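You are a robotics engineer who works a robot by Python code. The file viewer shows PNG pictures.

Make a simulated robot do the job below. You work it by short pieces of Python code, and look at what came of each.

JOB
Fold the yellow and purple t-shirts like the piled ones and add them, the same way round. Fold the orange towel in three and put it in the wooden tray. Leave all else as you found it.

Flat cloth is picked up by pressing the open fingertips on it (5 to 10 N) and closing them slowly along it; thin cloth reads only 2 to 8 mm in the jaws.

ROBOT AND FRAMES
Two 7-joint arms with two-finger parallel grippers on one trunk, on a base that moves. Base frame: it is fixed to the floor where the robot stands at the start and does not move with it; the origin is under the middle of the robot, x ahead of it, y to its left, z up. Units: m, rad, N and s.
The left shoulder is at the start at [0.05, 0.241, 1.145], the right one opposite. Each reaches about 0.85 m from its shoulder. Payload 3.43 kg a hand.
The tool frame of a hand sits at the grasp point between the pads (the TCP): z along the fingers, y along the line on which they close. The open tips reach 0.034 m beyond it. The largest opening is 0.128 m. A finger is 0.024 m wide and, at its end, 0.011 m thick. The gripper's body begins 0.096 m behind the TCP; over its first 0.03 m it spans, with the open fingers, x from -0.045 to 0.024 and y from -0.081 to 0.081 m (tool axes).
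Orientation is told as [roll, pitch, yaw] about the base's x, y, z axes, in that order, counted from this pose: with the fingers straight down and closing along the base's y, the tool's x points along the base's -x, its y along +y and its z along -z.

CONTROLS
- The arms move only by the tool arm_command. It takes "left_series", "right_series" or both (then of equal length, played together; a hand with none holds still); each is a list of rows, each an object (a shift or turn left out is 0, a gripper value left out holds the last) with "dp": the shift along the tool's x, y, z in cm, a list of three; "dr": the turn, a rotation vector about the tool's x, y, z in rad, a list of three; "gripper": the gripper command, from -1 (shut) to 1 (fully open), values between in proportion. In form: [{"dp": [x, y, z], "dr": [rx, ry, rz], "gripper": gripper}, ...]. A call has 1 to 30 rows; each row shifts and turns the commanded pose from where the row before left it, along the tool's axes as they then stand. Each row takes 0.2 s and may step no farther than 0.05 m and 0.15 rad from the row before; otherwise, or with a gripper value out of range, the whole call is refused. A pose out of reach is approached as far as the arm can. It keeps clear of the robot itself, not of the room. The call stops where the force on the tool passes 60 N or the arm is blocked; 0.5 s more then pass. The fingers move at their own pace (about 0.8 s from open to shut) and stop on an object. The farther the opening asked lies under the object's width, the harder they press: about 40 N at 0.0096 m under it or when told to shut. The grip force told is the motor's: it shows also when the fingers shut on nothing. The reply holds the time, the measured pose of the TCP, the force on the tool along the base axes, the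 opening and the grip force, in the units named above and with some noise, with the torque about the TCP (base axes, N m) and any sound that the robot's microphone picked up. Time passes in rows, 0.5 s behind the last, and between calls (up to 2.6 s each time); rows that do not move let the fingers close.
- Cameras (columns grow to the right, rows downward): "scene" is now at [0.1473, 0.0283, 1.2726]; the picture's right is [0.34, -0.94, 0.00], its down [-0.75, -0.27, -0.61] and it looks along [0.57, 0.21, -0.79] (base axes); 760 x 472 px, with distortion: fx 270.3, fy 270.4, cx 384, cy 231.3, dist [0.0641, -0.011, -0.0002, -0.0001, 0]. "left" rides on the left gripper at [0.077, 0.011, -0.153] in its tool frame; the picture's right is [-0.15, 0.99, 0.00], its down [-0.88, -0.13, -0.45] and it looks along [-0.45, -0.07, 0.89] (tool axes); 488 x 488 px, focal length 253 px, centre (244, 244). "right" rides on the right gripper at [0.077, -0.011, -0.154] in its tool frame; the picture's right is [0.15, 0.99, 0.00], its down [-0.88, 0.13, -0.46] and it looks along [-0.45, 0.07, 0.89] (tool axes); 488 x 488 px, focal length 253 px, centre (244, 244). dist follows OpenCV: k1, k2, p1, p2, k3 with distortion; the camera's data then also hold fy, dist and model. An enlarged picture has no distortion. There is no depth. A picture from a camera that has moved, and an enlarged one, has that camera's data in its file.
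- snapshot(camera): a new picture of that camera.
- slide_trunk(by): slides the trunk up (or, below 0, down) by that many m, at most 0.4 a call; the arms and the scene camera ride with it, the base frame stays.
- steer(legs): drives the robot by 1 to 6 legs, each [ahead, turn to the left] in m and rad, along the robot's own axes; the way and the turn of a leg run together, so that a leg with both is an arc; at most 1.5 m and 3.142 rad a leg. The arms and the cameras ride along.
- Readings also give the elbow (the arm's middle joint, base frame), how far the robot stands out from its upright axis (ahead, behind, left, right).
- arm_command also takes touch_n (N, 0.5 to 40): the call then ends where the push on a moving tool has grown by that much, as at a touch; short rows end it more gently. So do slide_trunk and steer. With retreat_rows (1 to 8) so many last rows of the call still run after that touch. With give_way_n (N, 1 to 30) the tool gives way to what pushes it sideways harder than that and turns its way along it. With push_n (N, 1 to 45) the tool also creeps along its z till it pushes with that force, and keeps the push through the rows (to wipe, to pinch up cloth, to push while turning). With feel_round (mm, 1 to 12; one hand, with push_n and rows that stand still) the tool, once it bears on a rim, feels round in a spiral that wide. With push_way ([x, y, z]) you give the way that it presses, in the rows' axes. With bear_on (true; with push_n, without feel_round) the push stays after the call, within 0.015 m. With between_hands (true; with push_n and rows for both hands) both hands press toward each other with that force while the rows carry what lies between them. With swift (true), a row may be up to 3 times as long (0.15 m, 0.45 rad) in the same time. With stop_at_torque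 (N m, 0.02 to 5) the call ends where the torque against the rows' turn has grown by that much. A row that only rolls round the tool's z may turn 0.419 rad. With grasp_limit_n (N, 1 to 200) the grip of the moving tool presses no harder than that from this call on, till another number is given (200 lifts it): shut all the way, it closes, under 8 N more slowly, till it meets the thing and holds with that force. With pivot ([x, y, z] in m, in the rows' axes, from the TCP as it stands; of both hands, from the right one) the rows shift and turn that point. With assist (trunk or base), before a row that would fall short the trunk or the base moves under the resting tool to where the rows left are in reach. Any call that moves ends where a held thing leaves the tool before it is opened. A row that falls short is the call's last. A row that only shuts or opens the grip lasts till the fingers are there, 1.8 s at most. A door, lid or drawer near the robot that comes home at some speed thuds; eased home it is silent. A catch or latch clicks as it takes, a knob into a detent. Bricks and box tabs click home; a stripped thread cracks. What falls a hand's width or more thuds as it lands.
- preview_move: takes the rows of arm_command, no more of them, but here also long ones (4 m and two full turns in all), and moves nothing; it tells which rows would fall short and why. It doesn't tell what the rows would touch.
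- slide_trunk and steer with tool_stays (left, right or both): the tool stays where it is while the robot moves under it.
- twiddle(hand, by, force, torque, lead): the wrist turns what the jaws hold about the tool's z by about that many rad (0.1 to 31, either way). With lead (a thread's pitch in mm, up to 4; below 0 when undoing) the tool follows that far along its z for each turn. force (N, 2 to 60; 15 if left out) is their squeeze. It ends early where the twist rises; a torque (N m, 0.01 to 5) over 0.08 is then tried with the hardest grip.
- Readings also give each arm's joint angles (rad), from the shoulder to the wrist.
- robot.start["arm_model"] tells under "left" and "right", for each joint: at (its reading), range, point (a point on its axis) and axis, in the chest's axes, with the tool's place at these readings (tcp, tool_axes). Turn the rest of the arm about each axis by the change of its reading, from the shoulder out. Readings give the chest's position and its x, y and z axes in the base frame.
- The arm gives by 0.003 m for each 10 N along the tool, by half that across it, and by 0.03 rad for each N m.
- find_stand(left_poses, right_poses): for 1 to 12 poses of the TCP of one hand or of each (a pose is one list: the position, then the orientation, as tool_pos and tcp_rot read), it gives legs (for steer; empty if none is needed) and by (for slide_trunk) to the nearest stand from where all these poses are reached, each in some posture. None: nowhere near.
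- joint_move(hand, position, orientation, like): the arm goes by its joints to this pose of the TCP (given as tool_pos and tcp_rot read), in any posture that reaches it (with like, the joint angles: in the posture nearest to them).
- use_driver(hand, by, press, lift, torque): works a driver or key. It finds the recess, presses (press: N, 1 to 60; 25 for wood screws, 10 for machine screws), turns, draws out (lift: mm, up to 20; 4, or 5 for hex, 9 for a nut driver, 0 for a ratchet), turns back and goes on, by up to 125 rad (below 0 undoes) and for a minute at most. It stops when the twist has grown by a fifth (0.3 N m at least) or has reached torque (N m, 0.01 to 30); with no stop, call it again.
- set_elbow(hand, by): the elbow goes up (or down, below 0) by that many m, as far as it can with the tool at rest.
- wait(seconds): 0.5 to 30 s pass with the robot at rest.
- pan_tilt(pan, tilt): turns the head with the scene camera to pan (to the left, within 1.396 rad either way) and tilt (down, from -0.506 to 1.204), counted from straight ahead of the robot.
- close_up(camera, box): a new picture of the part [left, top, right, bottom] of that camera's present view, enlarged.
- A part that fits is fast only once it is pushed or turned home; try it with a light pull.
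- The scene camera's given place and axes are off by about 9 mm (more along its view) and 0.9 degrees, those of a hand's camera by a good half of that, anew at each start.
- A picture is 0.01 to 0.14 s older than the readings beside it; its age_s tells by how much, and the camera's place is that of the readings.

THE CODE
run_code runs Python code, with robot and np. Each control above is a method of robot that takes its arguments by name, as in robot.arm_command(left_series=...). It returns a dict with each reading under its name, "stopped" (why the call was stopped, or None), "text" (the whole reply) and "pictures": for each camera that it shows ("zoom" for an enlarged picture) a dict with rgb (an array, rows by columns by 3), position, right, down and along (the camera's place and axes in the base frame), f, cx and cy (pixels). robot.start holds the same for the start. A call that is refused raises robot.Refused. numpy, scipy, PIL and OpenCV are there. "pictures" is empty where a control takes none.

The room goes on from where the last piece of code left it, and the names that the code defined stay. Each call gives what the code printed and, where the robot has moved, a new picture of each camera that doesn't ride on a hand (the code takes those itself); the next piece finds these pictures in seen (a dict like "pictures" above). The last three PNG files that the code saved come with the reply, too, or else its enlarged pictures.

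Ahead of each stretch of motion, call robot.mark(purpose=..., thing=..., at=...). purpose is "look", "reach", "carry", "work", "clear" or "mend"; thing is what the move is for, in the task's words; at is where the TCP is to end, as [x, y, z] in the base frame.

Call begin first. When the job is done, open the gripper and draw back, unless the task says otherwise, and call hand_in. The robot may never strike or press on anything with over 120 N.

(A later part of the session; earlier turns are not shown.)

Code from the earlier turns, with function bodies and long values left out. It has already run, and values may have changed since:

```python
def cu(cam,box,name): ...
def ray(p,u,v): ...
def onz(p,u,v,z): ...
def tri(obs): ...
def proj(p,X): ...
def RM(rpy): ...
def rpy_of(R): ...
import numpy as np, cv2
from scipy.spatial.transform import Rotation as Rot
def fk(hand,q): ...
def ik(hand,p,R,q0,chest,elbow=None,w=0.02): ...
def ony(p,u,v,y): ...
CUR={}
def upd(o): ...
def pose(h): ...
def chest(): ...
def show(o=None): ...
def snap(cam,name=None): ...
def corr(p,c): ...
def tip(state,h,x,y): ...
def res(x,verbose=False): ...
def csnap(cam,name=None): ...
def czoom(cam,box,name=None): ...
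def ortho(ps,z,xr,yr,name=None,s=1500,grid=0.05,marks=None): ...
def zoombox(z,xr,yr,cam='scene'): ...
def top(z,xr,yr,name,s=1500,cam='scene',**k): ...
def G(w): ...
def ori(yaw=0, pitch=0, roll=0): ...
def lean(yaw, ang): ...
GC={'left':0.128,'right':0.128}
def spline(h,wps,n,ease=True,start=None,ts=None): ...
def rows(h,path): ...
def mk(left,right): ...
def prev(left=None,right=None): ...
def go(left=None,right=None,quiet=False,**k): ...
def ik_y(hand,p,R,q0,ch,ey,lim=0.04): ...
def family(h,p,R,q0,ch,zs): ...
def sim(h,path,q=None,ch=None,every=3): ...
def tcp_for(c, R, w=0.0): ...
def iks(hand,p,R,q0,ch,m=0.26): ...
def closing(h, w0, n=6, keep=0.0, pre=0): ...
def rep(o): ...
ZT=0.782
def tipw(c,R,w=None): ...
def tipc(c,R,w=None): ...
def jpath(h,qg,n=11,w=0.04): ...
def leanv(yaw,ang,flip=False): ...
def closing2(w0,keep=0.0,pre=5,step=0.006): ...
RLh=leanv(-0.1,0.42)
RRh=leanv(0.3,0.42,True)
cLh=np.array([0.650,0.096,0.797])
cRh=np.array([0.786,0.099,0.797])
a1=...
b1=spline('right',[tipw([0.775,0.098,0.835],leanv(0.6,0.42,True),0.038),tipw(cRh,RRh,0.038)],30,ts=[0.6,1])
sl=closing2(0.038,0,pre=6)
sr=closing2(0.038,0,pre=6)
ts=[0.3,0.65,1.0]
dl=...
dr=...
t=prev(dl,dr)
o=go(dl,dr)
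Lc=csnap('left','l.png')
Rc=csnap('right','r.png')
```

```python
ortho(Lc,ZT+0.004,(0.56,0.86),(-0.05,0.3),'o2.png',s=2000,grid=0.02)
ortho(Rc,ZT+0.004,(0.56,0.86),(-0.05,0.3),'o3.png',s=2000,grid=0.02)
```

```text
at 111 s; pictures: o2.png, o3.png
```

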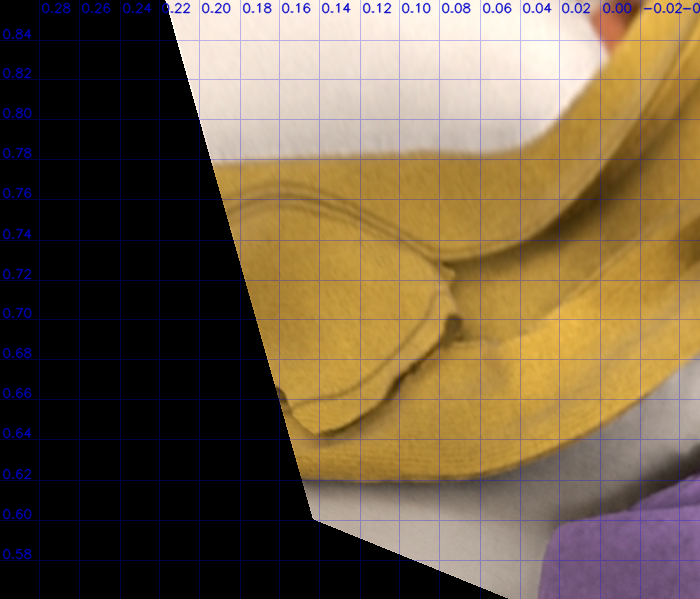

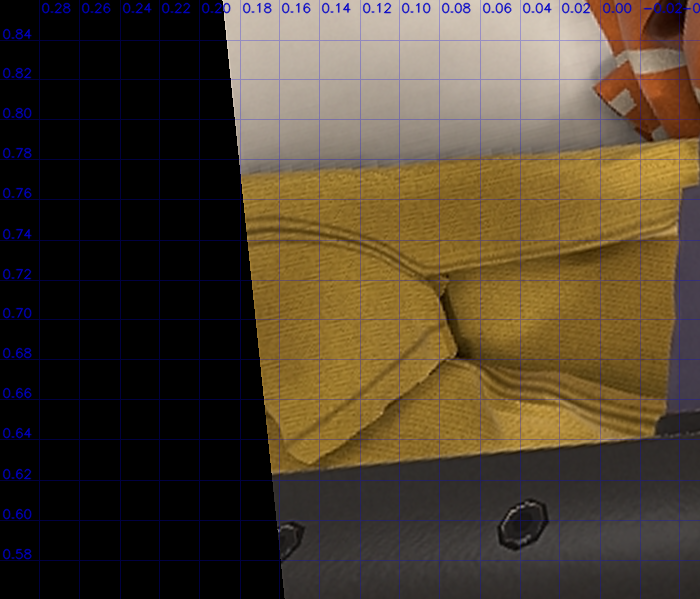

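```python
ts=[0.2,0.4,0.65,0.87,1.0]
def oL(r): return ori(-0.1,-0.45,r)
fl=spline('left',[tipw([0.636,0.0,0.903],oL(0.0)),tipw([0.633,0.062,0.914],oL(0.0)),tipw([0.631,0.138,0.884],oL(0.0)),tipw([0.63,0.183,0.835],oL(-0.1)),tipw([0.63,0.196,0.806],oL(-0.15))],20,ts=ts)
fr=spline('right',[tipw([0.771,0.002,0.903],ori(-3.0,-0.33,0.05)),tipw([0.768,0.063,0.914],ori(-3.0,-0.36,0.12)),tipw([0.765,0.139,0.884],ori(-3.0,-0.4,0.24)),tipw([0.763,0.184,0.835],ori(-3.0,-0.4,0.33)),tipw([0.762,0.197,0.806],ori(-3.0,-0.4,0.36))],20,ts=ts)
sim('left',fl,every=4);sim('right',fr,every=5);t=prev(fl,fr)
```

```text
left 0 [ 0.636 -0.059  0.913] [ 0.81  0.07 -1.01  1.93  0.48 -1.96  0.93] 0.0 0.0 elb [0.473 0.207 0.969]
left 4 [ 0.632 -0.     0.939] [ 0.96  0.24 -1.08  2.07  0.65 -2.01  1.17] 0.0 0.0 elb [0.493 0.262 1.009]
left 8 [0.629 0.073 0.949] [ 1.07  0.54 -1.11  2.22  0.85 -1.88  1.2 ] 0.0 0.0 elb [0.477 0.348 1.05 ]
left 12 [0.627 0.145 0.914] [ 0.96  0.84 -1.09  2.28  0.85 -1.65  1.07] 0.0 0.0 elb [0.412 0.419 1.058]
left 16 [0.626 0.189 0.865] [ 0.8   1.07 -1.08  2.25  0.84 -1.3   0.95] 0.0 0.0 elb [0.35  0.459 1.067]
left 19 [0.626 0.2   0.842] [ 0.74  1.12 -1.09  2.2   0.84 -1.16  0.91] 0.0 0.0 elb [0.333 0.466 1.07 ]
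max elbow y 0.466
right 0 [ 0.775 -0.057  0.913] [ 1.41  0.27 -1.47  1.43 -2.02  1.46  1.11] 0.0 0.0 elb [ 0.575 -0.337  1.13 ]
right 5 [0.77  0.02  0.944] [ 1.46  0.07 -1.45  1.27 -2.01  1.48  1.12] 0.0 0.0 elb [ 0.58  -0.275  1.145]
right 10 [0.764 0.109 0.934] [ 1.43 -0.12 -1.45  1.11 -2.08  1.33  1.16] 0.0 0.0 elb [ 0.569 -0.217  1.134]
right 15 [0.761 0.171 0.875] [ 1.3  -0.26 -1.49  0.89 -2.15  1.09  1.15] 0.0 0.0 elb [ 0.548 -0.175  1.1  ]
right 19 [0.76  0.186 0.84 ] [ 1.24 -0.31 -1.51  0.79 -2.17  0.98  1.12] 0.0 0.0 elb [ 0.537 -0.161  1.082]
max elbow y -0.161
left_series 20 max step 2.15 0.041
right_series 20 max step 2.08 0.031
right hand would fall short: row 19 (row 19: the arm would meet the robot's body; short by 0.006 m and 0.0 rad; the last pose is in reach with the trunk moved by -0.1 m; with assist the robot looks for a place from which the rows are in reach)
at 111 s; pictures: scene
```

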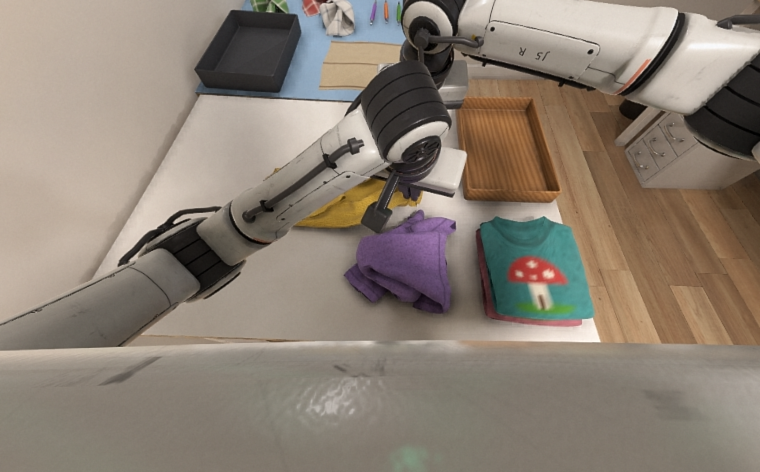

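```python
fl=spline('left',[tipw([0.636,0.0,0.903],ori(-0.15,-0.62,-0.05)),tipw([0.633,0.062,0.914],ori(0.0,-0.7,-0.05)),tipw([0.631,0.138,0.884],ori(0.15,-0.62,0.0)),tipw([0.63,0.183,0.835],ori(0.25,-0.45,0.03)),tipw([0.63,0.196,0.806],ori(0.25,-0.32,0.05))],20,ts=ts)
fr=spline('right',[tipw([0.771,0.002,0.903],ori(-3.0,-0.33,0.05)),tipw([0.768,0.063,0.914],ori(-3.0,-0.36,0.12)),tipw([0.765,0.139,0.884],ori(-3.0,-0.36,0.28)),tipw([0.763,0.184,0.835],ori(-3.0,-0.33,0.42)),tipw([0.762,0.197,0.808],ori(-3.0,-0.3,0.48))],20,ts=ts)
sim('left',fl,every=4);sim('right',fr,every=9);t=prev(fl,fr)
```

```text
left 0 [ 0.634 -0.059  0.913] [ 0.8   0.08 -1.02  1.95  0.46 -1.95  0.93] 0.0 0.0 elb [0.47  0.21  0.967]
left 4 [0.626 0.001 0.938] [ 0.86  0.29 -1.12  2.22  0.41 -1.95  1.11] 0.0 0.0 elb [0.47  0.275 0.985]
left 8 [0.62  0.076 0.947] [ 0.83  0.57 -1.06  2.41  0.45 -1.86  1.26] 0.0 0.0 elb [0.437 0.354 1.   ]
left 12 [0.621 0.148 0.913] [ 0.72  0.81 -0.95  2.39  0.57 -1.7   1.29] 0.0 0.0 elb [0.384 0.412 1.014]
left 16 [0.626 0.188 0.865] [ 0.67  0.88 -0.91  2.23  0.7  -1.61  1.24] 0.0 0.0 elb [0.367 0.425 1.018]
left 19 [0.63  0.197 0.842] [ 0.69  0.85 -0.92  2.12  0.77 -1.63  1.18] 0.0 0.0 elb [0.374 0.419 1.015]
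max elbow y 0.426
right 0 [ 0.775 -0.057  0.913] [ 1.41  0.27 -1.47  1.43 -2.02  1.46  1.11] 0.0 0.0 elb [ 0.575 -0.337  1.13 ]
right 9 [0.766 0.09  0.943] [ 1.44 -0.07 -1.43  1.14 -2.04  1.37  1.14] 0.0 0.0 elb [ 0.573 -0.231  1.139]
right 18 [0.764 0.181 0.847] [ 1.22 -0.24 -1.42  0.81 -2.06  0.95  0.99] 0.0 0.0 elb [ 0.544 -0.182  1.076]
right 19 [0.764 0.182 0.841] [ 1.2  -0.25 -1.41  0.79 -2.05  0.93  0.97] 0.0 0.0 elb [ 0.542 -0.181  1.072]
max elbow y -0.181
left_series 20 max step 2.15 0.06
right_series 20 max step 2.05 0.04
every row is in reach
at 111 s; pictures: scene
```

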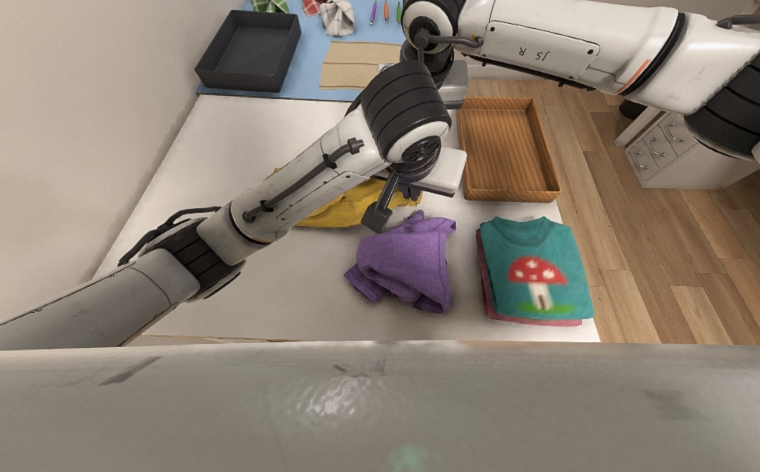

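```python
robot.mark(purpose='work',thing='yellow t-shirt, fold in half',at=fl[-1][0].tolist())
o=go(fl[:11],fr[:11])
if CUR['left_elbow'][1]<0.385 and CUR['left_grip_width']>0.001 and CUR['right_grip_width']>0.001 and not o['stopped']:
    o=go(fl[11:],fr[11:])
top(ZT+0.005,(0.52,0.92),(-0.15,0.4),'o1.png',s=1500,grid=0.025)
Lc=csnap('left');Rc=csnap('right')
ortho(Lc,ZT+0.008,(0.56,0.86),(-0.02,0.32),'o2.png',s=2000,grid=0.02)
ortho(Rc,ZT+0.008,(0.56,0.86),(-0.02,0.32),'o3.png',s=2000,grid=0.02)
```

```text
["left joints allow a turn about the tool's z of: [5.236, -2.094]", "right joints allow a turn about the tool's z of: [2.094, -4.189]"]
t 114.2 stopped: None
left [0.6204, 0.1154, 0.9314] [-0.096, -0.644, 0.129] F [0.8, -0.5, 0.2] w 0.003 gf 4.6 elb [0.385, 0.355, 0.957] q [0.56, 0.578, -0.777, 2.421, 0.386, -1.864, 1.072]
right [0.7653, 0.1081, 0.9349] [-0.187, 0.386, -3.035] F [0.6, -1.0, -1.4] w 0.0027 gf 40.4 elb [0.571, -0.223, 1.132] q [1.419, -0.101, -1.428, 1.105, -2.049, 1.312, 1.133]
base [0.208, -0.0542, 0.062] chest [0.2061, -0.0554, 1.1756] out [0.6, 0.28, 0.47, 0.3]
["left joints allow a turn about the tool's z of: [4.363, -2.793]", "right joints allow a turn about the tool's z of: [1.571, -4.014]"]
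t 116.5 stopped: None
left [0.6313, 0.1968, 0.8417] [-0.03, -0.326, 0.253] F [0.0, -0.9, 1.1] w 0.003 gf 4.7 elb [0.355, 0.382, 0.961] q [0.464, 0.681, -0.63, 2.117, 0.613, -1.775, 0.995]
right [0.7642, 0.1816, 0.8397] [-0.445, 0.354, -3.08] F [0.1, 1.8, -0.4] w 0.0027 gf 40.0 elb [0.541, -0.18, 1.073] q [1.204, -0.25, -1.419, 0.782, -2.046, 0.927, 0.963]
base [0.208, -0.0542, 0.062] chest [0.2061, -0.0553, 1.1756] out [0.61, 0.28, 0.5, 0.3]
at 117 s; pictures: scene, o1.png, o2.png, o3.png
```

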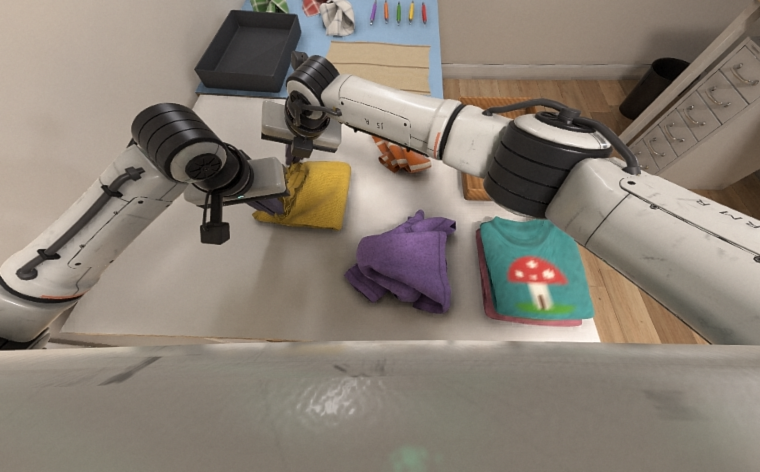

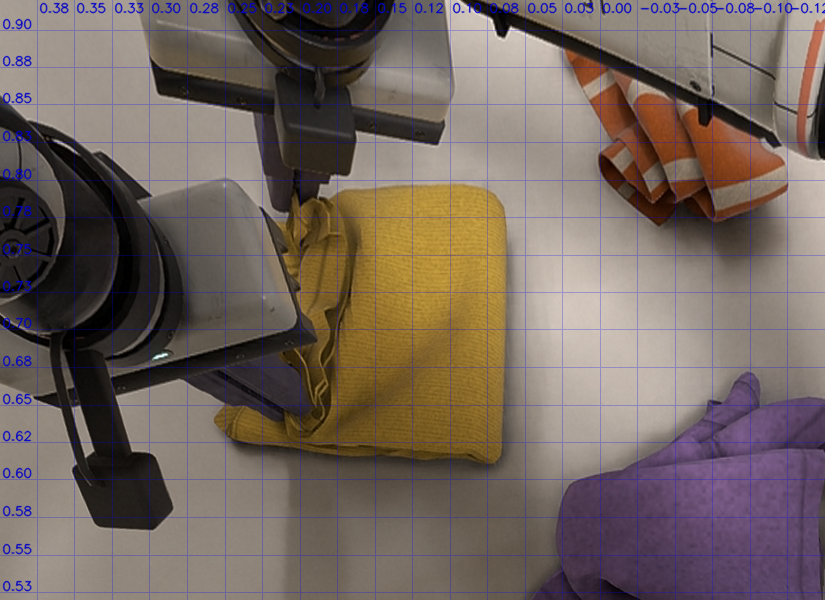

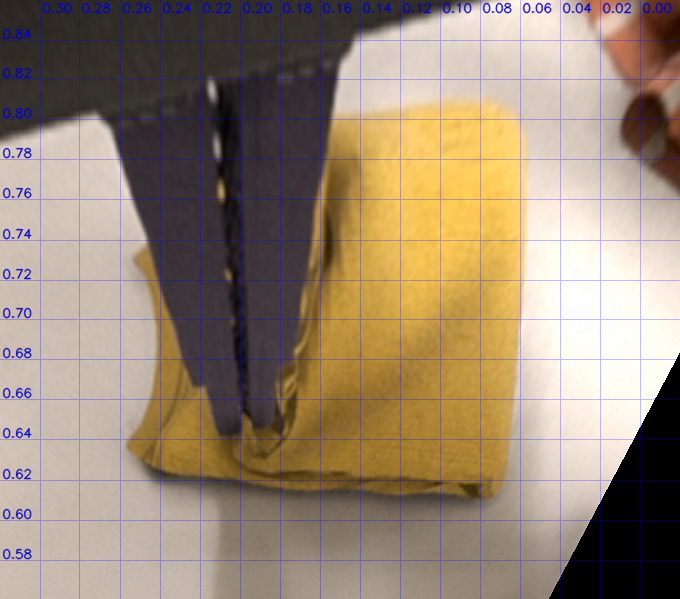

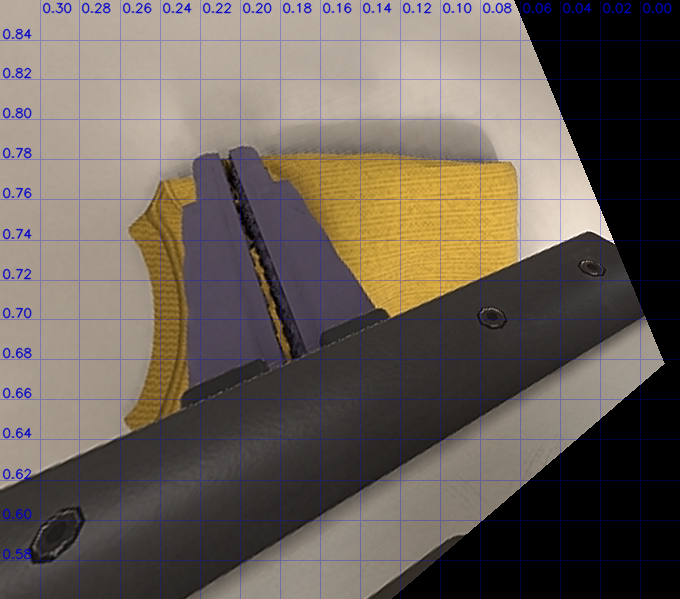

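```python
Rl=pose('left')[1];Rr=pose('right')[1]
ts=[0.3,0.55,1.0]
fl=spline('left',[tipw([0.632,0.212,0.804],Rl,0.03),tipw([0.636,0.245,0.802],ori(0.3,-0.3,0.1),0.03),tipw([0.65,0.235,0.855],ori(0.8,-0.35,0.1),0.05)],13,ts=ts,ease=False)
fr=spline('right',[tipw([0.76,0.208,0.804],ori(-3.0,-0.3,0.54),0.026),tipw([0.756,0.225,0.806],ori(-3.0,-0.3,0.66),0.026),tipw([0.75,0.13,0.87],ori(-3.0,-0.25,0.5),0.045)],13,ts=ts,ease=False)
sim('left',fl,every=4);t=prev(fl,fr)
assert 'every row' in t
robot.mark(purpose='clear',thing='yellow t-shirt, hem',at=fr[-1][0].tolist())
o=go(fl,fr)
top(ZT+0.01,(0.52,0.92),(-0.15,0.4),'o1.png',s=1500,grid=0.025)
Lc=csnap('left','l.png');Rc=csnap('right','r.png')
```

```text
left 0 [0.631 0.199 0.841] [ 0.46  0.69 -0.63  2.12  0.62 -1.77  0.99] 0.0 0.0 elb [0.354 0.384 0.962]
left 4 [0.633 0.224 0.839] [ 0.45  0.74 -0.59  2.1   0.65 -1.74  0.97] 0.0 0.0 elb [0.345 0.397 0.97 ]
left 8 [0.64  0.245 0.844] [ 0.43  0.74 -0.53  2.07  0.64 -1.76  1.1 ] 0.0 0.0 elb [0.343 0.397 0.969]
left 12 [0.646 0.24  0.89 ] [ 0.51  0.71 -0.49  2.12  0.66 -1.88  1.44] 0.0 0.0 elb [0.362 0.391 0.973]
max elbow y 0.402
left_series 13 max step 1.47 0.086
right_series 13 max step 3.18 0.037
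every row is in reach
["left joints allow a turn about the tool's z of: [4.887, -1.745]", "right joints allow a turn about the tool's z of: [2.269, -4.014]"]
t 119.8 stopped: None
left [0.6456, 0.2405, 0.8913] [-0.192, -0.312, 0.838] F [0.6, -0.5, 0.2] w 0.0498 gf 0.1 elb [0.362, 0.391, 0.973] q [0.51, 0.709, -0.483, 2.128, 0.665, -1.88, 1.445]
right [0.7529, 0.1146, 0.9027] [-0.482, 0.309, -3.079] F [0.5, 0.2, -1.0] w 0.0447 gf 0.0 elb [0.568, -0.27, 1.086] q [1.265, 0.049, -1.354, 1.223, -1.977, 1.086, 1.063]
base [0.208, -0.0542, 0.062] chest [0.206, -0.0552, 1.1755] out [0.6, 0.28, 0.51, 0.3]
at 120 s; pictures: scene, o1.png, l.png, r.png
```

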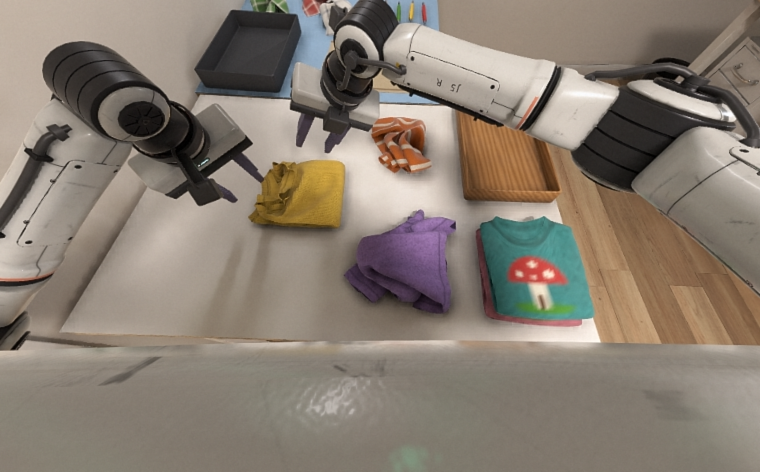

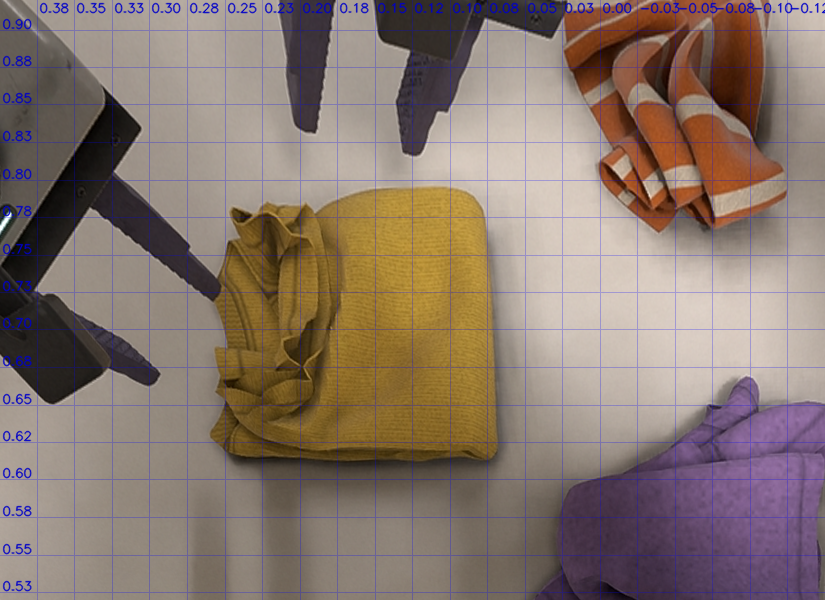

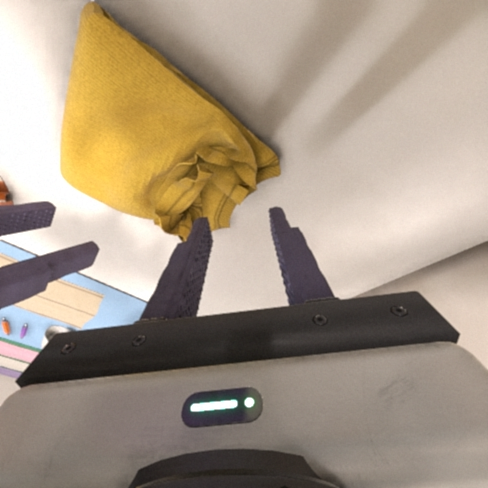

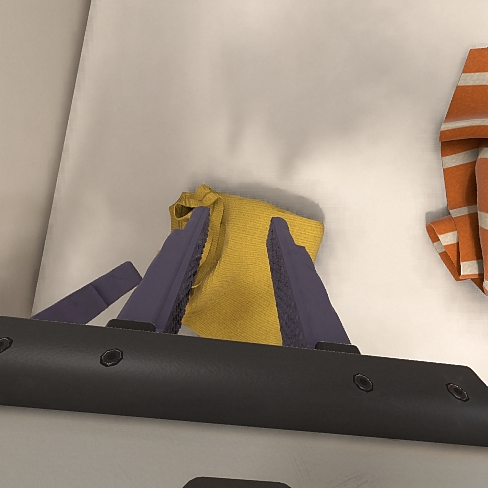

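```python
A1=czoom('scene',[240,152,360,232],'z1.png')
A2=czoom('left',[50,10,290,250],'z2.png')
A3=czoom('right',[155,170,335,350],'z3.png')
```

```text
at 120 s; pictures: z1.png, z2.png, z3.png
```

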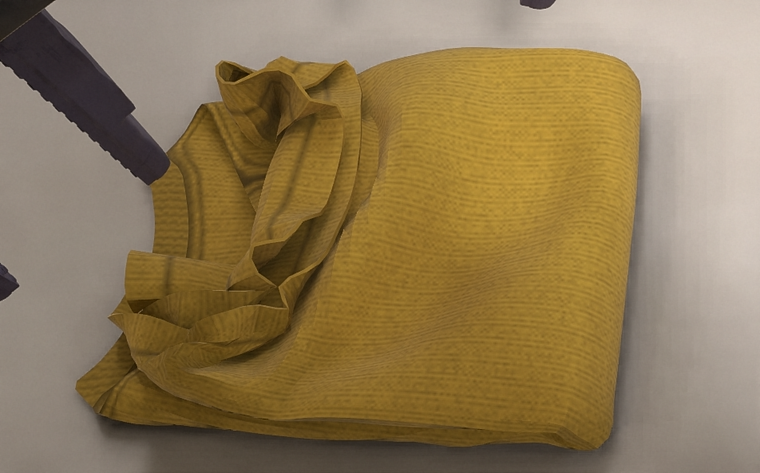

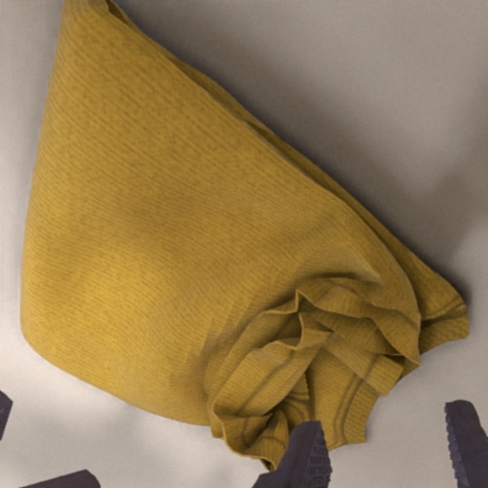

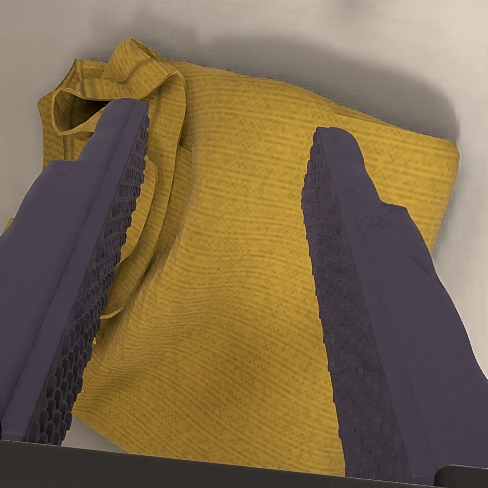

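```python
print('ruffle peak',tri([(A1,280,285),(A2,297,292)]))
print('ruffle 2',tri([(A1,253,247),(A2,331,333)]))
print('flap corner',tri([(A1,127,252),(A2,385,397)]))
print('far ruffle',tri([(A1,220,62),(A3,54,105)]))
print('far ruffle2',tri([(A1,348,62),(A3,182,72)]))
print('collar near',tri([(A1,76,387),(A2,468,335)]))
# silhouette rays of the fold's far corner
print('fold far corner',tri([(A1,632,68),(A2,27,345),(A3,457,143)]))
print('fold near corner',tri([(A1,603,445),(A2,75,-10)]))
```

```text
ruffle peak (array([0.6568, 0.1853, 0.8158]), [np.float64(0.0028414619369081903), np.float64(0.0028414619369081175)])
ruffle 2 (array([0.6852, 0.2107, 0.7905]), [np.float64(0.006746585499223125), np.float64(0.006746585499223027)])
flap corner (array([0.6795, 0.2495, 0.8054]), [np.float64(0.000968637147872724), np.float64(0.0009686371478727741)])
far ruffle (array([0.7458, 0.2229, 0.8321]), [np.float64(0.000710543639188302), np.float64(0.0007105436391882722)])
far ruffle2 (array([0.7735, 0.1899, 0.8037]), [np.float64(0.000881938815631231), np.float64(0.000881938815631181)])
collar near (array([0.6397, 0.2696, 0.7746]), [np.float64(0.0007826286343442911), np.float64(0.0007826286343441805)])
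fold far corner (array([0.7858, 0.0828, 0.797 ]), [np.float64(0.003604375949014774), np.float64(0.0044758067366086444), np.float64(0.0010914169498710466)])
fold near corner (array([0.623 , 0.0718, 0.7837]), [np.float64(0.002369817702300017), np.float64(0.0023698177023001215)])
at 120 s; pictures: none, as the robot has not moved
```

```python
OS=ori(1.5,-0.03,-0.2)
a=spline('left',[tipc([0.70,0.175,0.85],ori(1.35,-0.15,-0.1),0.055),tipc([0.712,0.148,0.818],OS,0.055),tipc([0.712,0.168,0.806],OS,0.055),tipc([0.714,0.262,0.80],OS,0.055),tipc([0.74,0.30,0.86],ori(1.45,-0.3,0.0),0.055)],22,ts=[0.27,0.42,0.5,0.8,1],ease=False)
RP=ori(-np.pi,-0.08,0.27)
b=spline('right',[tipc([0.73,-0.03,0.90],ori(-3.1,-0.15,0.35),0.05),tipc([0.72,-0.04,0.89],RP,0.05)],22,ts=[0.35,1],ease=False)
sim('left',a,every=3);t=prev(a,b)
```

```text
left 0 [0.656 0.228 0.891] [ 0.57  0.66 -0.51  2.06  0.69 -1.91  1.53] 0.0 0.0 elb [0.379 0.38  0.974]
left 3 [0.682 0.196 0.888] [ 0.7   0.56 -0.56  1.86  0.8  -1.91  1.8 ] 0.0 0.0 elb [0.416 0.356 0.981]
left 6 [0.702 0.169 0.876] [ 0.77  0.49 -0.6   1.66  0.9  -1.87  2.  ] 0.0 0.0 elb [0.438 0.338 0.988]
left 9 [0.711 0.16  0.845] [ 0.79  0.46 -0.63  1.5   0.96 -1.79  2.04] 0.0 0.0 elb [0.444 0.329 0.987]
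left 12 [0.711 0.204 0.836] [ 0.77  0.54 -0.61  1.47  1.   -1.76  1.95] 0.0 0.0 elb [0.431 0.352 0.992]
left 15 [0.712 0.25  0.834] [ 0.76  0.62 -0.57  1.42  1.03 -1.74  1.84] 0.0 0.0 elb [0.421 0.371 1.   ]
left 18 [0.716 0.281 0.842] [ 0.73  0.69 -0.56  1.49  0.99 -1.69  1.82] 0.0 0.0 elb [0.406 0.388 1.004]
left 21 [0.73  0.3   0.892] [ 0.75  0.76 -0.55  1.68  0.88 -1.67  1.86] 0.0 0.0 elb [0.397 0.406 1.018]
max elbow y 0.406
left_series 22 max step 2.06 0.106
right_series 22 max step 2.87 0.028
every row is in reach
at 120 s; pictures: scene
```

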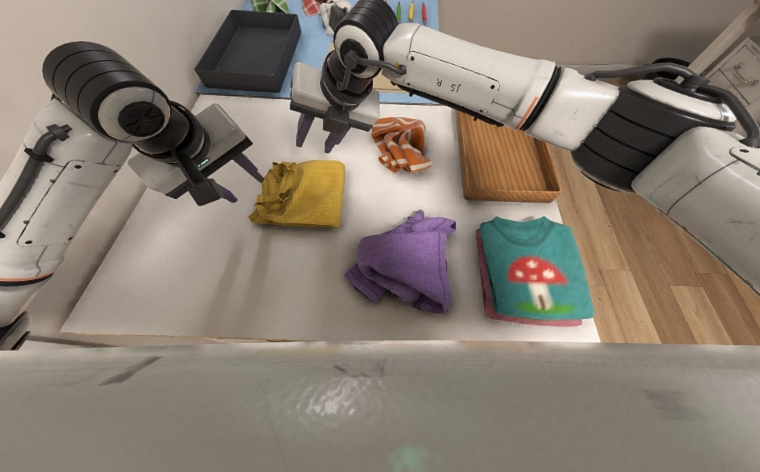

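```python
a=spline('left',[tipc([0.70,0.175,0.85],ori(1.35,-0.15,-0.1),0.055),tipc([0.712,0.148,0.818],OS,0.055),tipc([0.712,0.168,0.806],OS,0.055),tipc([0.714,0.262,0.80],OS,0.055),tipc([0.73,0.285,0.85],ori(1.45,-0.12,-0.05),0.055),tipc([0.83,0.285,0.88],ori(1.45,-0.3,0.05),0.055)],26,ts=[0.23,0.36,0.43,0.68,0.8,1],ease=False)
b=spline('right',[tipc([0.73,-0.03,0.90],ori(-3.1,-0.15,0.35),0.05),tipc([0.72,-0.04,0.89],RP,0.05)],26,ts=[0.3,1],ease=False)
sim('left',a,every=0);t=prev(a,b); assert 'every row' in t
robot.mark(purpose='work',thing='yellow t-shirt, smooth the hem',at=a[17][0].tolist())
o=go(a,b)
top(ZT+0.012,(0.52,0.92),(-0.15,0.4),'o1.png',s=1500,grid=0.025)
A1=czoom('scene',[240,152,360,232],'z1.png')
```

```text
left 25 [0.82  0.283 0.912] [ 1.04  0.54 -0.71  1.25  0.79 -1.63  1.76] 0.0 0.0 elb [0.474 0.352 1.051]
max elbow y 0.388
left_series 26 max step 2.57 0.106
right_series 26 max step 2.81 0.027
every row is in reach
["left joints allow a turn about the tool's z of: [4.887, -2.094]", "right joints allow a turn about the tool's z of: [1.92, -4.189]"]
t 125.5 stopped: None
left [0.8204, 0.2829, 0.9124] [-0.29, -0.084, 1.456] F [-0.1, -1.1, 0.9] w 0.0548 gf 0.0 elb [0.474, 0.355, 1.056] q [1.059, 0.553, -0.747, 1.246, 0.819, -1.62, 1.766]
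right [0.7175, -0.0488, 0.9232] [-0.265, 0.077, 3.135] F [-0.9, -1.3, -0.1] w 0.0508 gf 0.1 elb [0.563, -0.376, 1.111] q [1.332, 0.393, -1.321, 1.536, -1.763, 1.443, 1.159]
base [0.2079, -0.0541, 0.062] chest [0.2059, -0.0551, 1.1757] out [0.68, 0.28, 0.46, 0.41]
at 125 s; pictures: scene, o1.png, z1.png
```

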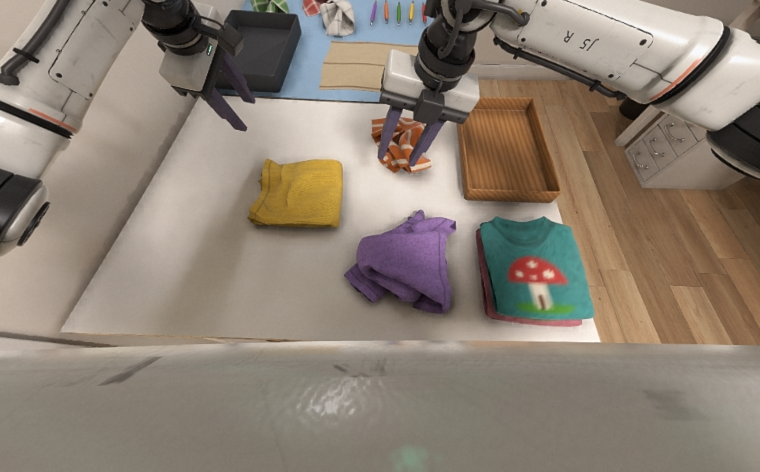

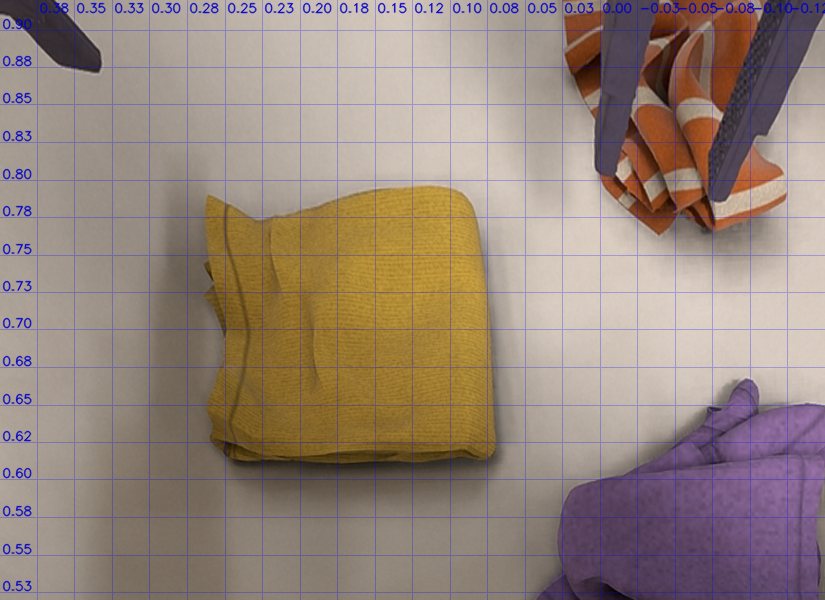

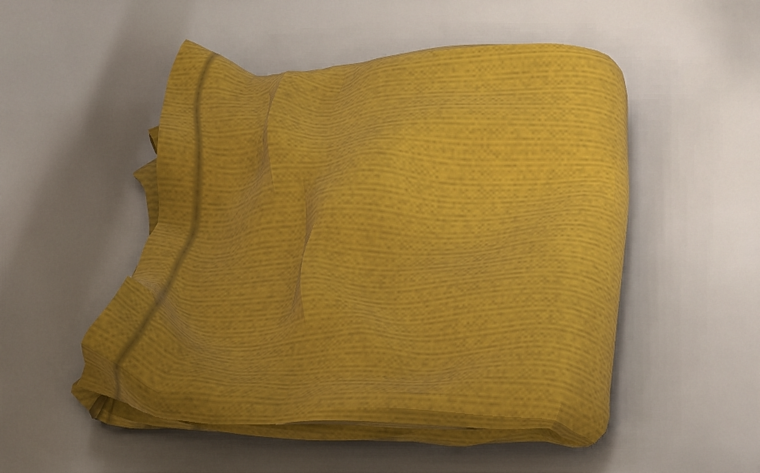

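```python
RP=ori(-np.pi+0.05,-0.05,0.27)
b=spline('right',[tipc([0.705,0.07,0.86],RP,0.05),tipc([0.70,0.094,0.803],RP,0.05)],10)
t=prev(None,b); assert 'every row' in t
robot.mark(purpose='reach',thing='folded yellow t-shirt',at=b[-1][0].tolist())
o=go(None,b)
def closing3(w0,keep=0.0,pre=5,step=0.007):
    out=closing2(w0,keep,pre,step)
    return out
p,Rm=pose('right')
o=upd(robot.arm_command(right_series=closing2(0.05,+0.6,pre=5,step=0.007),push_n=8,push_way=(Rm.T@[0,0,-1.]).tolist())); GC['right']=0; rep(o)
A1=czoom('scene',[240,140,380,232],'z1.png')
Rc=czoom('right',[110,100,370,360],'r.png')
```

```text
right_series 10 max step 2.14 0.01
every row is in reach
["right joints allow a turn about the tool's z of: [1.92, -4.189]"]
t 127.8 stopped: None
left [0.8203, 0.2828, 0.9123] [-0.29, -0.084, 1.456] F [0.1, -0.9, 0.8] w 0.0548 gf 0.1 elb [0.474, 0.355, 1.056] q [1.059, 0.555, -0.747, 1.248, 0.82, -1.62, 1.768]
right [0.6989, 0.0855, 0.8358] [-0.264, 0.061, -3.102] F [-0.5, -0.3, -0.9] w 0.0508 gf 0.1 elb [0.562, -0.249, 1.077] q [1.236, -0.017, -1.442, 1.141, -1.878, 1.285, 1.148]
base [0.208, -0.0542, 0.062] chest [0.2061, -0.0553, 1.1758] out [0.68, 0.28, 0.47, 0.29]
t 131.2 stopped: None
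left [0.8203, 0.2828, 0.9124] [-0.29, -0.084, 1.457] F [-0.3, -0.5, 0.9] w 0.0548 gf 0.0 elb [0.474, 0.355, 1.056] q [1.059, 0.553, -0.747, 1.244, 0.819, -1.618, 1.766]
right [0.6991, 0.0746, 0.8184] [-0.279, 0.065, -3.101] F [-0.9, 3.0, 8.0] w 0.0077 gf 8.0 elb [0.56, -0.262, 1.066] q [1.203, 0.024, -1.454, 1.169, -1.892, 1.243, 1.133]
base [0.208, -0.0541, 0.062] chest [0.2055, -0.0553, 1.1758] out [0.68, 0.28, 0.46, 0.3]
at 131 s; pictures: scene, z1.png, r.png
```

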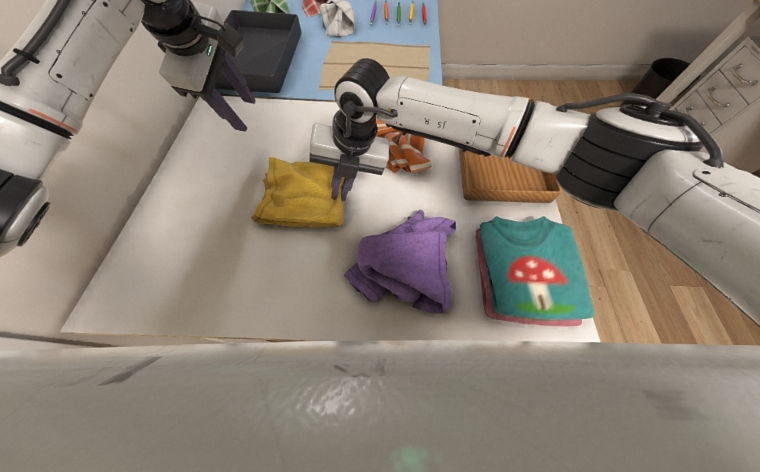

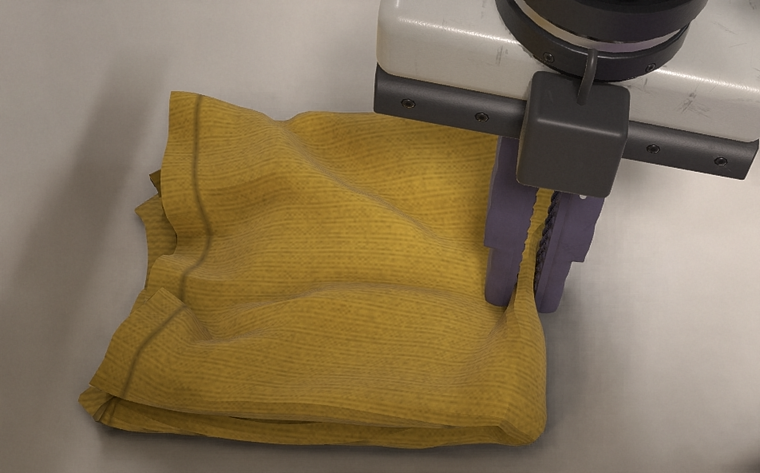

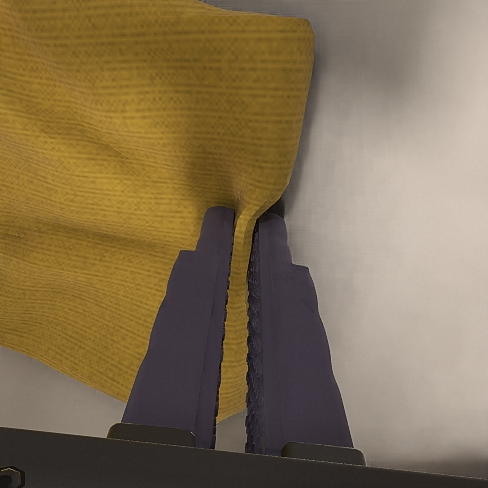

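```python
b=spline('right',[tipc([0.70,0.10,0.84],ori(-np.pi+0.05,-0.03,0.32)),tipc([0.70,0.125,0.95],ori(-np.pi+0.05,0,0.35)),tipc([0.69,0.10,1.04],leanv(1.65,0.4,False)@Rot.from_rotvec([0,0,0]).as_matrix())],16)
def hang(phi,ang):
    # closing direction horizontal heading phi (tool +y side), leaned about the fold line; ang>0: fingers point away from the tool's +y finger
    R=RM([0,0,phi-np.pi/2]); ax=R[:,0]
    Rr=Rot.from_rotvec(ax*ang).as_matrix()@R
    if (Rr[:,2]@R[:,1])*np.sign(ang)>0: Rr=Rot.from_rotvec(-ax*ang).as_matrix()@R
    return Rr
print(hang(-np.pi/2+0.05,0.27).round(2),RP.round(2))
b=spline('right',[tipc([0.70,0.10,0.84],hang(-1.52,0.3)),tipc([0.70,0.12,0.95],hang(-1.52,0.33)),tipc([0.69,0.09,1.04],hang(-1.45,0.25))],16)
sim('right',b,every=5);t=prev(None,b)
```

```text
[[ 1.    0.05 -0.01]
 [ 0.05 -0.96  0.27]
 [ 0.   -0.27 -0.96]] [[ 1.    0.06  0.05]
 [ 0.04 -0.96  0.27]
 [ 0.06 -0.26 -0.96]]
right 0 [0.699 0.078 0.828] [ 1.22  0.02 -1.44  1.16 -1.87  1.26  1.13] 0.0 0.0 elb [ 0.561 -0.26   1.071]
right 5 [0.701 0.098 0.907] [ 1.33 -0.04 -1.34  1.1  -1.75  1.39  1.11] 0.0 0.0 elb [ 0.569 -0.241  1.108]
right 10 [0.7   0.107 1.005] [ 1.5  -0.09 -1.25  1.06 -1.66  1.54  1.12] 0.0 0.0 elb [ 0.574 -0.227  1.161]
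right 15 [0.691 0.082 1.073] [ 1.63 -0.08 -1.2   1.06 -1.58  1.7   1.1 ] 0.0 0.0 elb [ 0.574 -0.231  1.201]
max elbow y -0.225
right_series 16 max step 2.06 0.022
every row is in reach
at 131 s; pictures: scene
```

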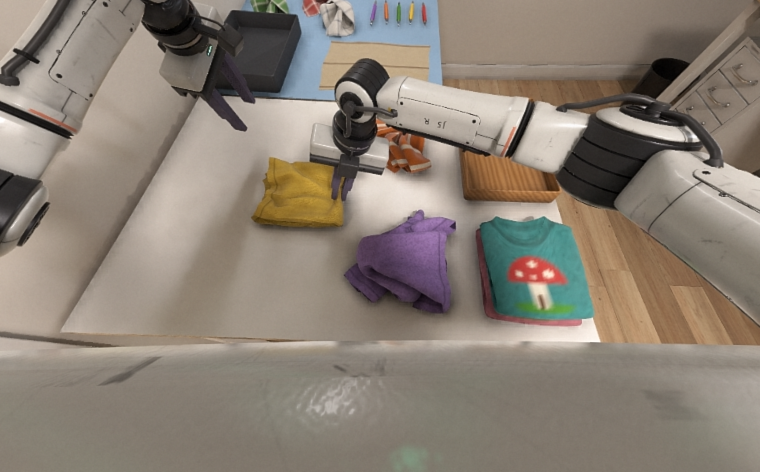

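```python
robot.mark(purpose='carry',thing='folded yellow t-shirt, to the pile',at=[0.45,-0.297,0.85])
o=go(None,b)
A1=czoom('scene',[230,0,430,200],'z1.png')
Rc=csnap('right','r.png')
```

```text
["right joints allow a turn about the tool's z of: [1.92, -4.014]"]
t 134.8 stopped: None
left [0.8208, 0.2827, 0.9122] [-0.29, -0.084, 1.456] F [-0.2, -0.2, 0.7] w 0.0548 gf 0.1 elb [0.474, 0.355, 1.056] q [1.059, 0.553, -0.747, 1.246, 0.819, -1.618, 1.766]
right [0.6925, 0.0821, 1.0683] [-0.241, -0.009, -3.026] F [2.2, -1.6, -2.0] w 0.0073 gf 5.8 elb [0.574, -0.229, 1.202] q [1.634, -0.086, -1.215, 1.042, -1.574, 1.695, 1.093]
base [0.208, -0.0542, 0.062] chest [0.2061, -0.0554, 1.1757] out [0.68, 0.28, 0.46, 0.3]
at 135 s; pictures: scene, z1.png, r.png
```

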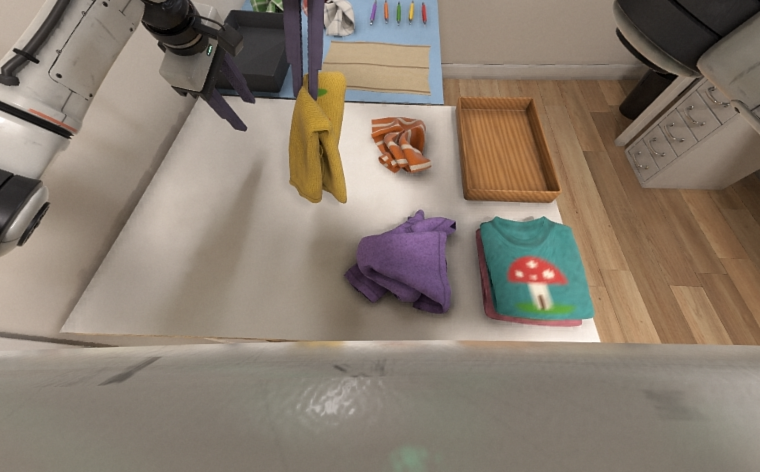

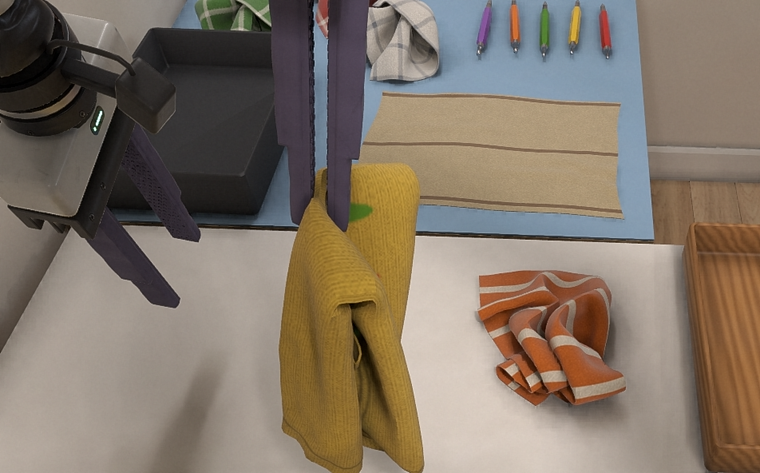

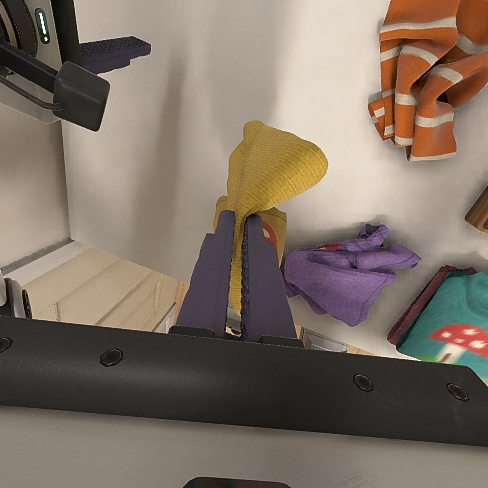

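```python
o=upd(robot.steer(legs=[[-0.19,0]])); rep(o)
A1=czoom('scene',[230,0,450,230],'z1.png')
top(0.812,(0.40,0.76),(-0.45,-0.13),'o1.png',s=2000,grid=0.02)
def place_path(x_end,y,ztop,L=0.18,phi=0.0,x0=None):
    # tips run from above the far end down to the fold's place
    e=np.array([np.cos(phi),np.sin(phi),0]); c=np.array([x_end,y,0])
    W=[]
    for dx,h,ang in ((L+0.012,L+0.004,-0.25),(L-0.03,L-0.028,-0.32),(0.10,0.115,-0.5),(0.04,0.055,-0.75),(0.0,0.016,-0.9)):
        W.append(tipc(c+e*dx+[0,0,ztop+h],hang(phi,ang)))
    return W
W=place_path(0.474,-0.297,0.815)
b=spline('right',[tipc([0.56,-0.08,1.06],hang(-0.95,0.1)),tipc([0.66,-0.27,1.05],hang(-0.1,-0.2)),tipc([0.67,-0.297,1.03],hang(0,-0.25))],18)
q=sim('right',b,every=6);t=prev(None,b)
b2=spline('right',W,18,start=b[-1][:2]);sim('right',b2,q=q,every=4)
```

```text
t 138.4 stopped: None
left [0.6321, 0.2711, 0.9124] [-0.29, -0.084, 1.457] F [0.8, -0.4, 0.7] w 0.0548 gf 0.2 elb [0.286, 0.343, 1.056] q [1.059, 0.553, -0.747, 1.244, 0.819, -1.618, 1.766]
right [0.5031, 0.0704, 1.0684] [-0.241, -0.003, -3.026] F [-1.4, -1.2, -1.9] w 0.0073 gf 5.4 elb [0.3861, -0.241, 1.202] q [1.632, -0.082, -1.216, 1.051, -1.576, 1.693, 1.1]
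base [0.018, -0.0677, 0.067] chest [0.0173, -0.0671, 1.1758] out [0.68, 0.28, 0.46, 0.3]
right 0 [0.509 0.055 1.072] [ 1.64 -0.05 -1.21  1.06 -1.57  1.72  1.03] 0.0 0.0 elb [ 0.387 -0.25   1.204]
right 6 [ 0.564 -0.086  1.094] [ 1.74  0.17 -1.32  1.   -1.48  1.87  0.31] 0.0 0.0 elb [ 0.387 -0.318  1.233]
right 12 [ 0.631 -0.217  1.089] [ 1.79  0.41 -1.47  1.05 -1.58  1.76 -0.53] 0.0 0.0 elb [ 0.373 -0.391  1.243]
right 17 [ 0.662 -0.297  1.063] [ 1.74  0.61 -1.48  1.15 -1.66  1.59 -0.97] 0.0 0.0 elb [ 0.353 -0.449  1.223]
max elbow y -0.25
right_series 18 max step 2.81 0.109
every row is in reach
right 0 [ 0.661 -0.297  1.052] [ 1.73  0.62 -1.49  1.17 -1.67  1.57 -0.96] 0.0 0.0 elb [ 0.353 -0.452  1.218]
right 4 [ 0.627 -0.297  1.007] [ 1.65  0.77 -1.51  1.48 -1.73  1.47 -0.8 ] 0.0 0.0 elb [ 0.33  -0.491  1.196]
right 8 [ 0.558 -0.297  0.96 ] [ 1.54  1.02 -1.56  2.   -2.03  1.32 -0.47] 0.0 0.0 elb [ 0.277 -0.547  1.171]
right 12 [ 0.499 -0.297  0.903] [ 1.32  1.16 -1.68  2.33 -2.61  1.24 -0.11] 0.0 0.0 elb [ 0.236 -0.572  1.139]
right 15 [ 0.463 -0.297  0.868] [ 1.72  1.02 -2.35  2.4  -2.86  1.23  0.32] 0.006 0.076 elb [ 0.272 -0.55   1.188]
right 16 [ 0.454 -0.297  0.859] [ 1.86  0.81 -2.57  2.41 -2.86  1.27  0.57] 0.01 0.117 elb [ 0.312 -0.508  1.224]
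right 17 [ 0.447 -0.297  0.852] [ 1.83  0.75 -2.57  2.41 -2.86  1.34  0.63] 0.013 0.147 elb [ 0.325 -0.494  1.219]
max elbow y -0.452
at 140 s; pictures: scene, z1.png, o1.png
```

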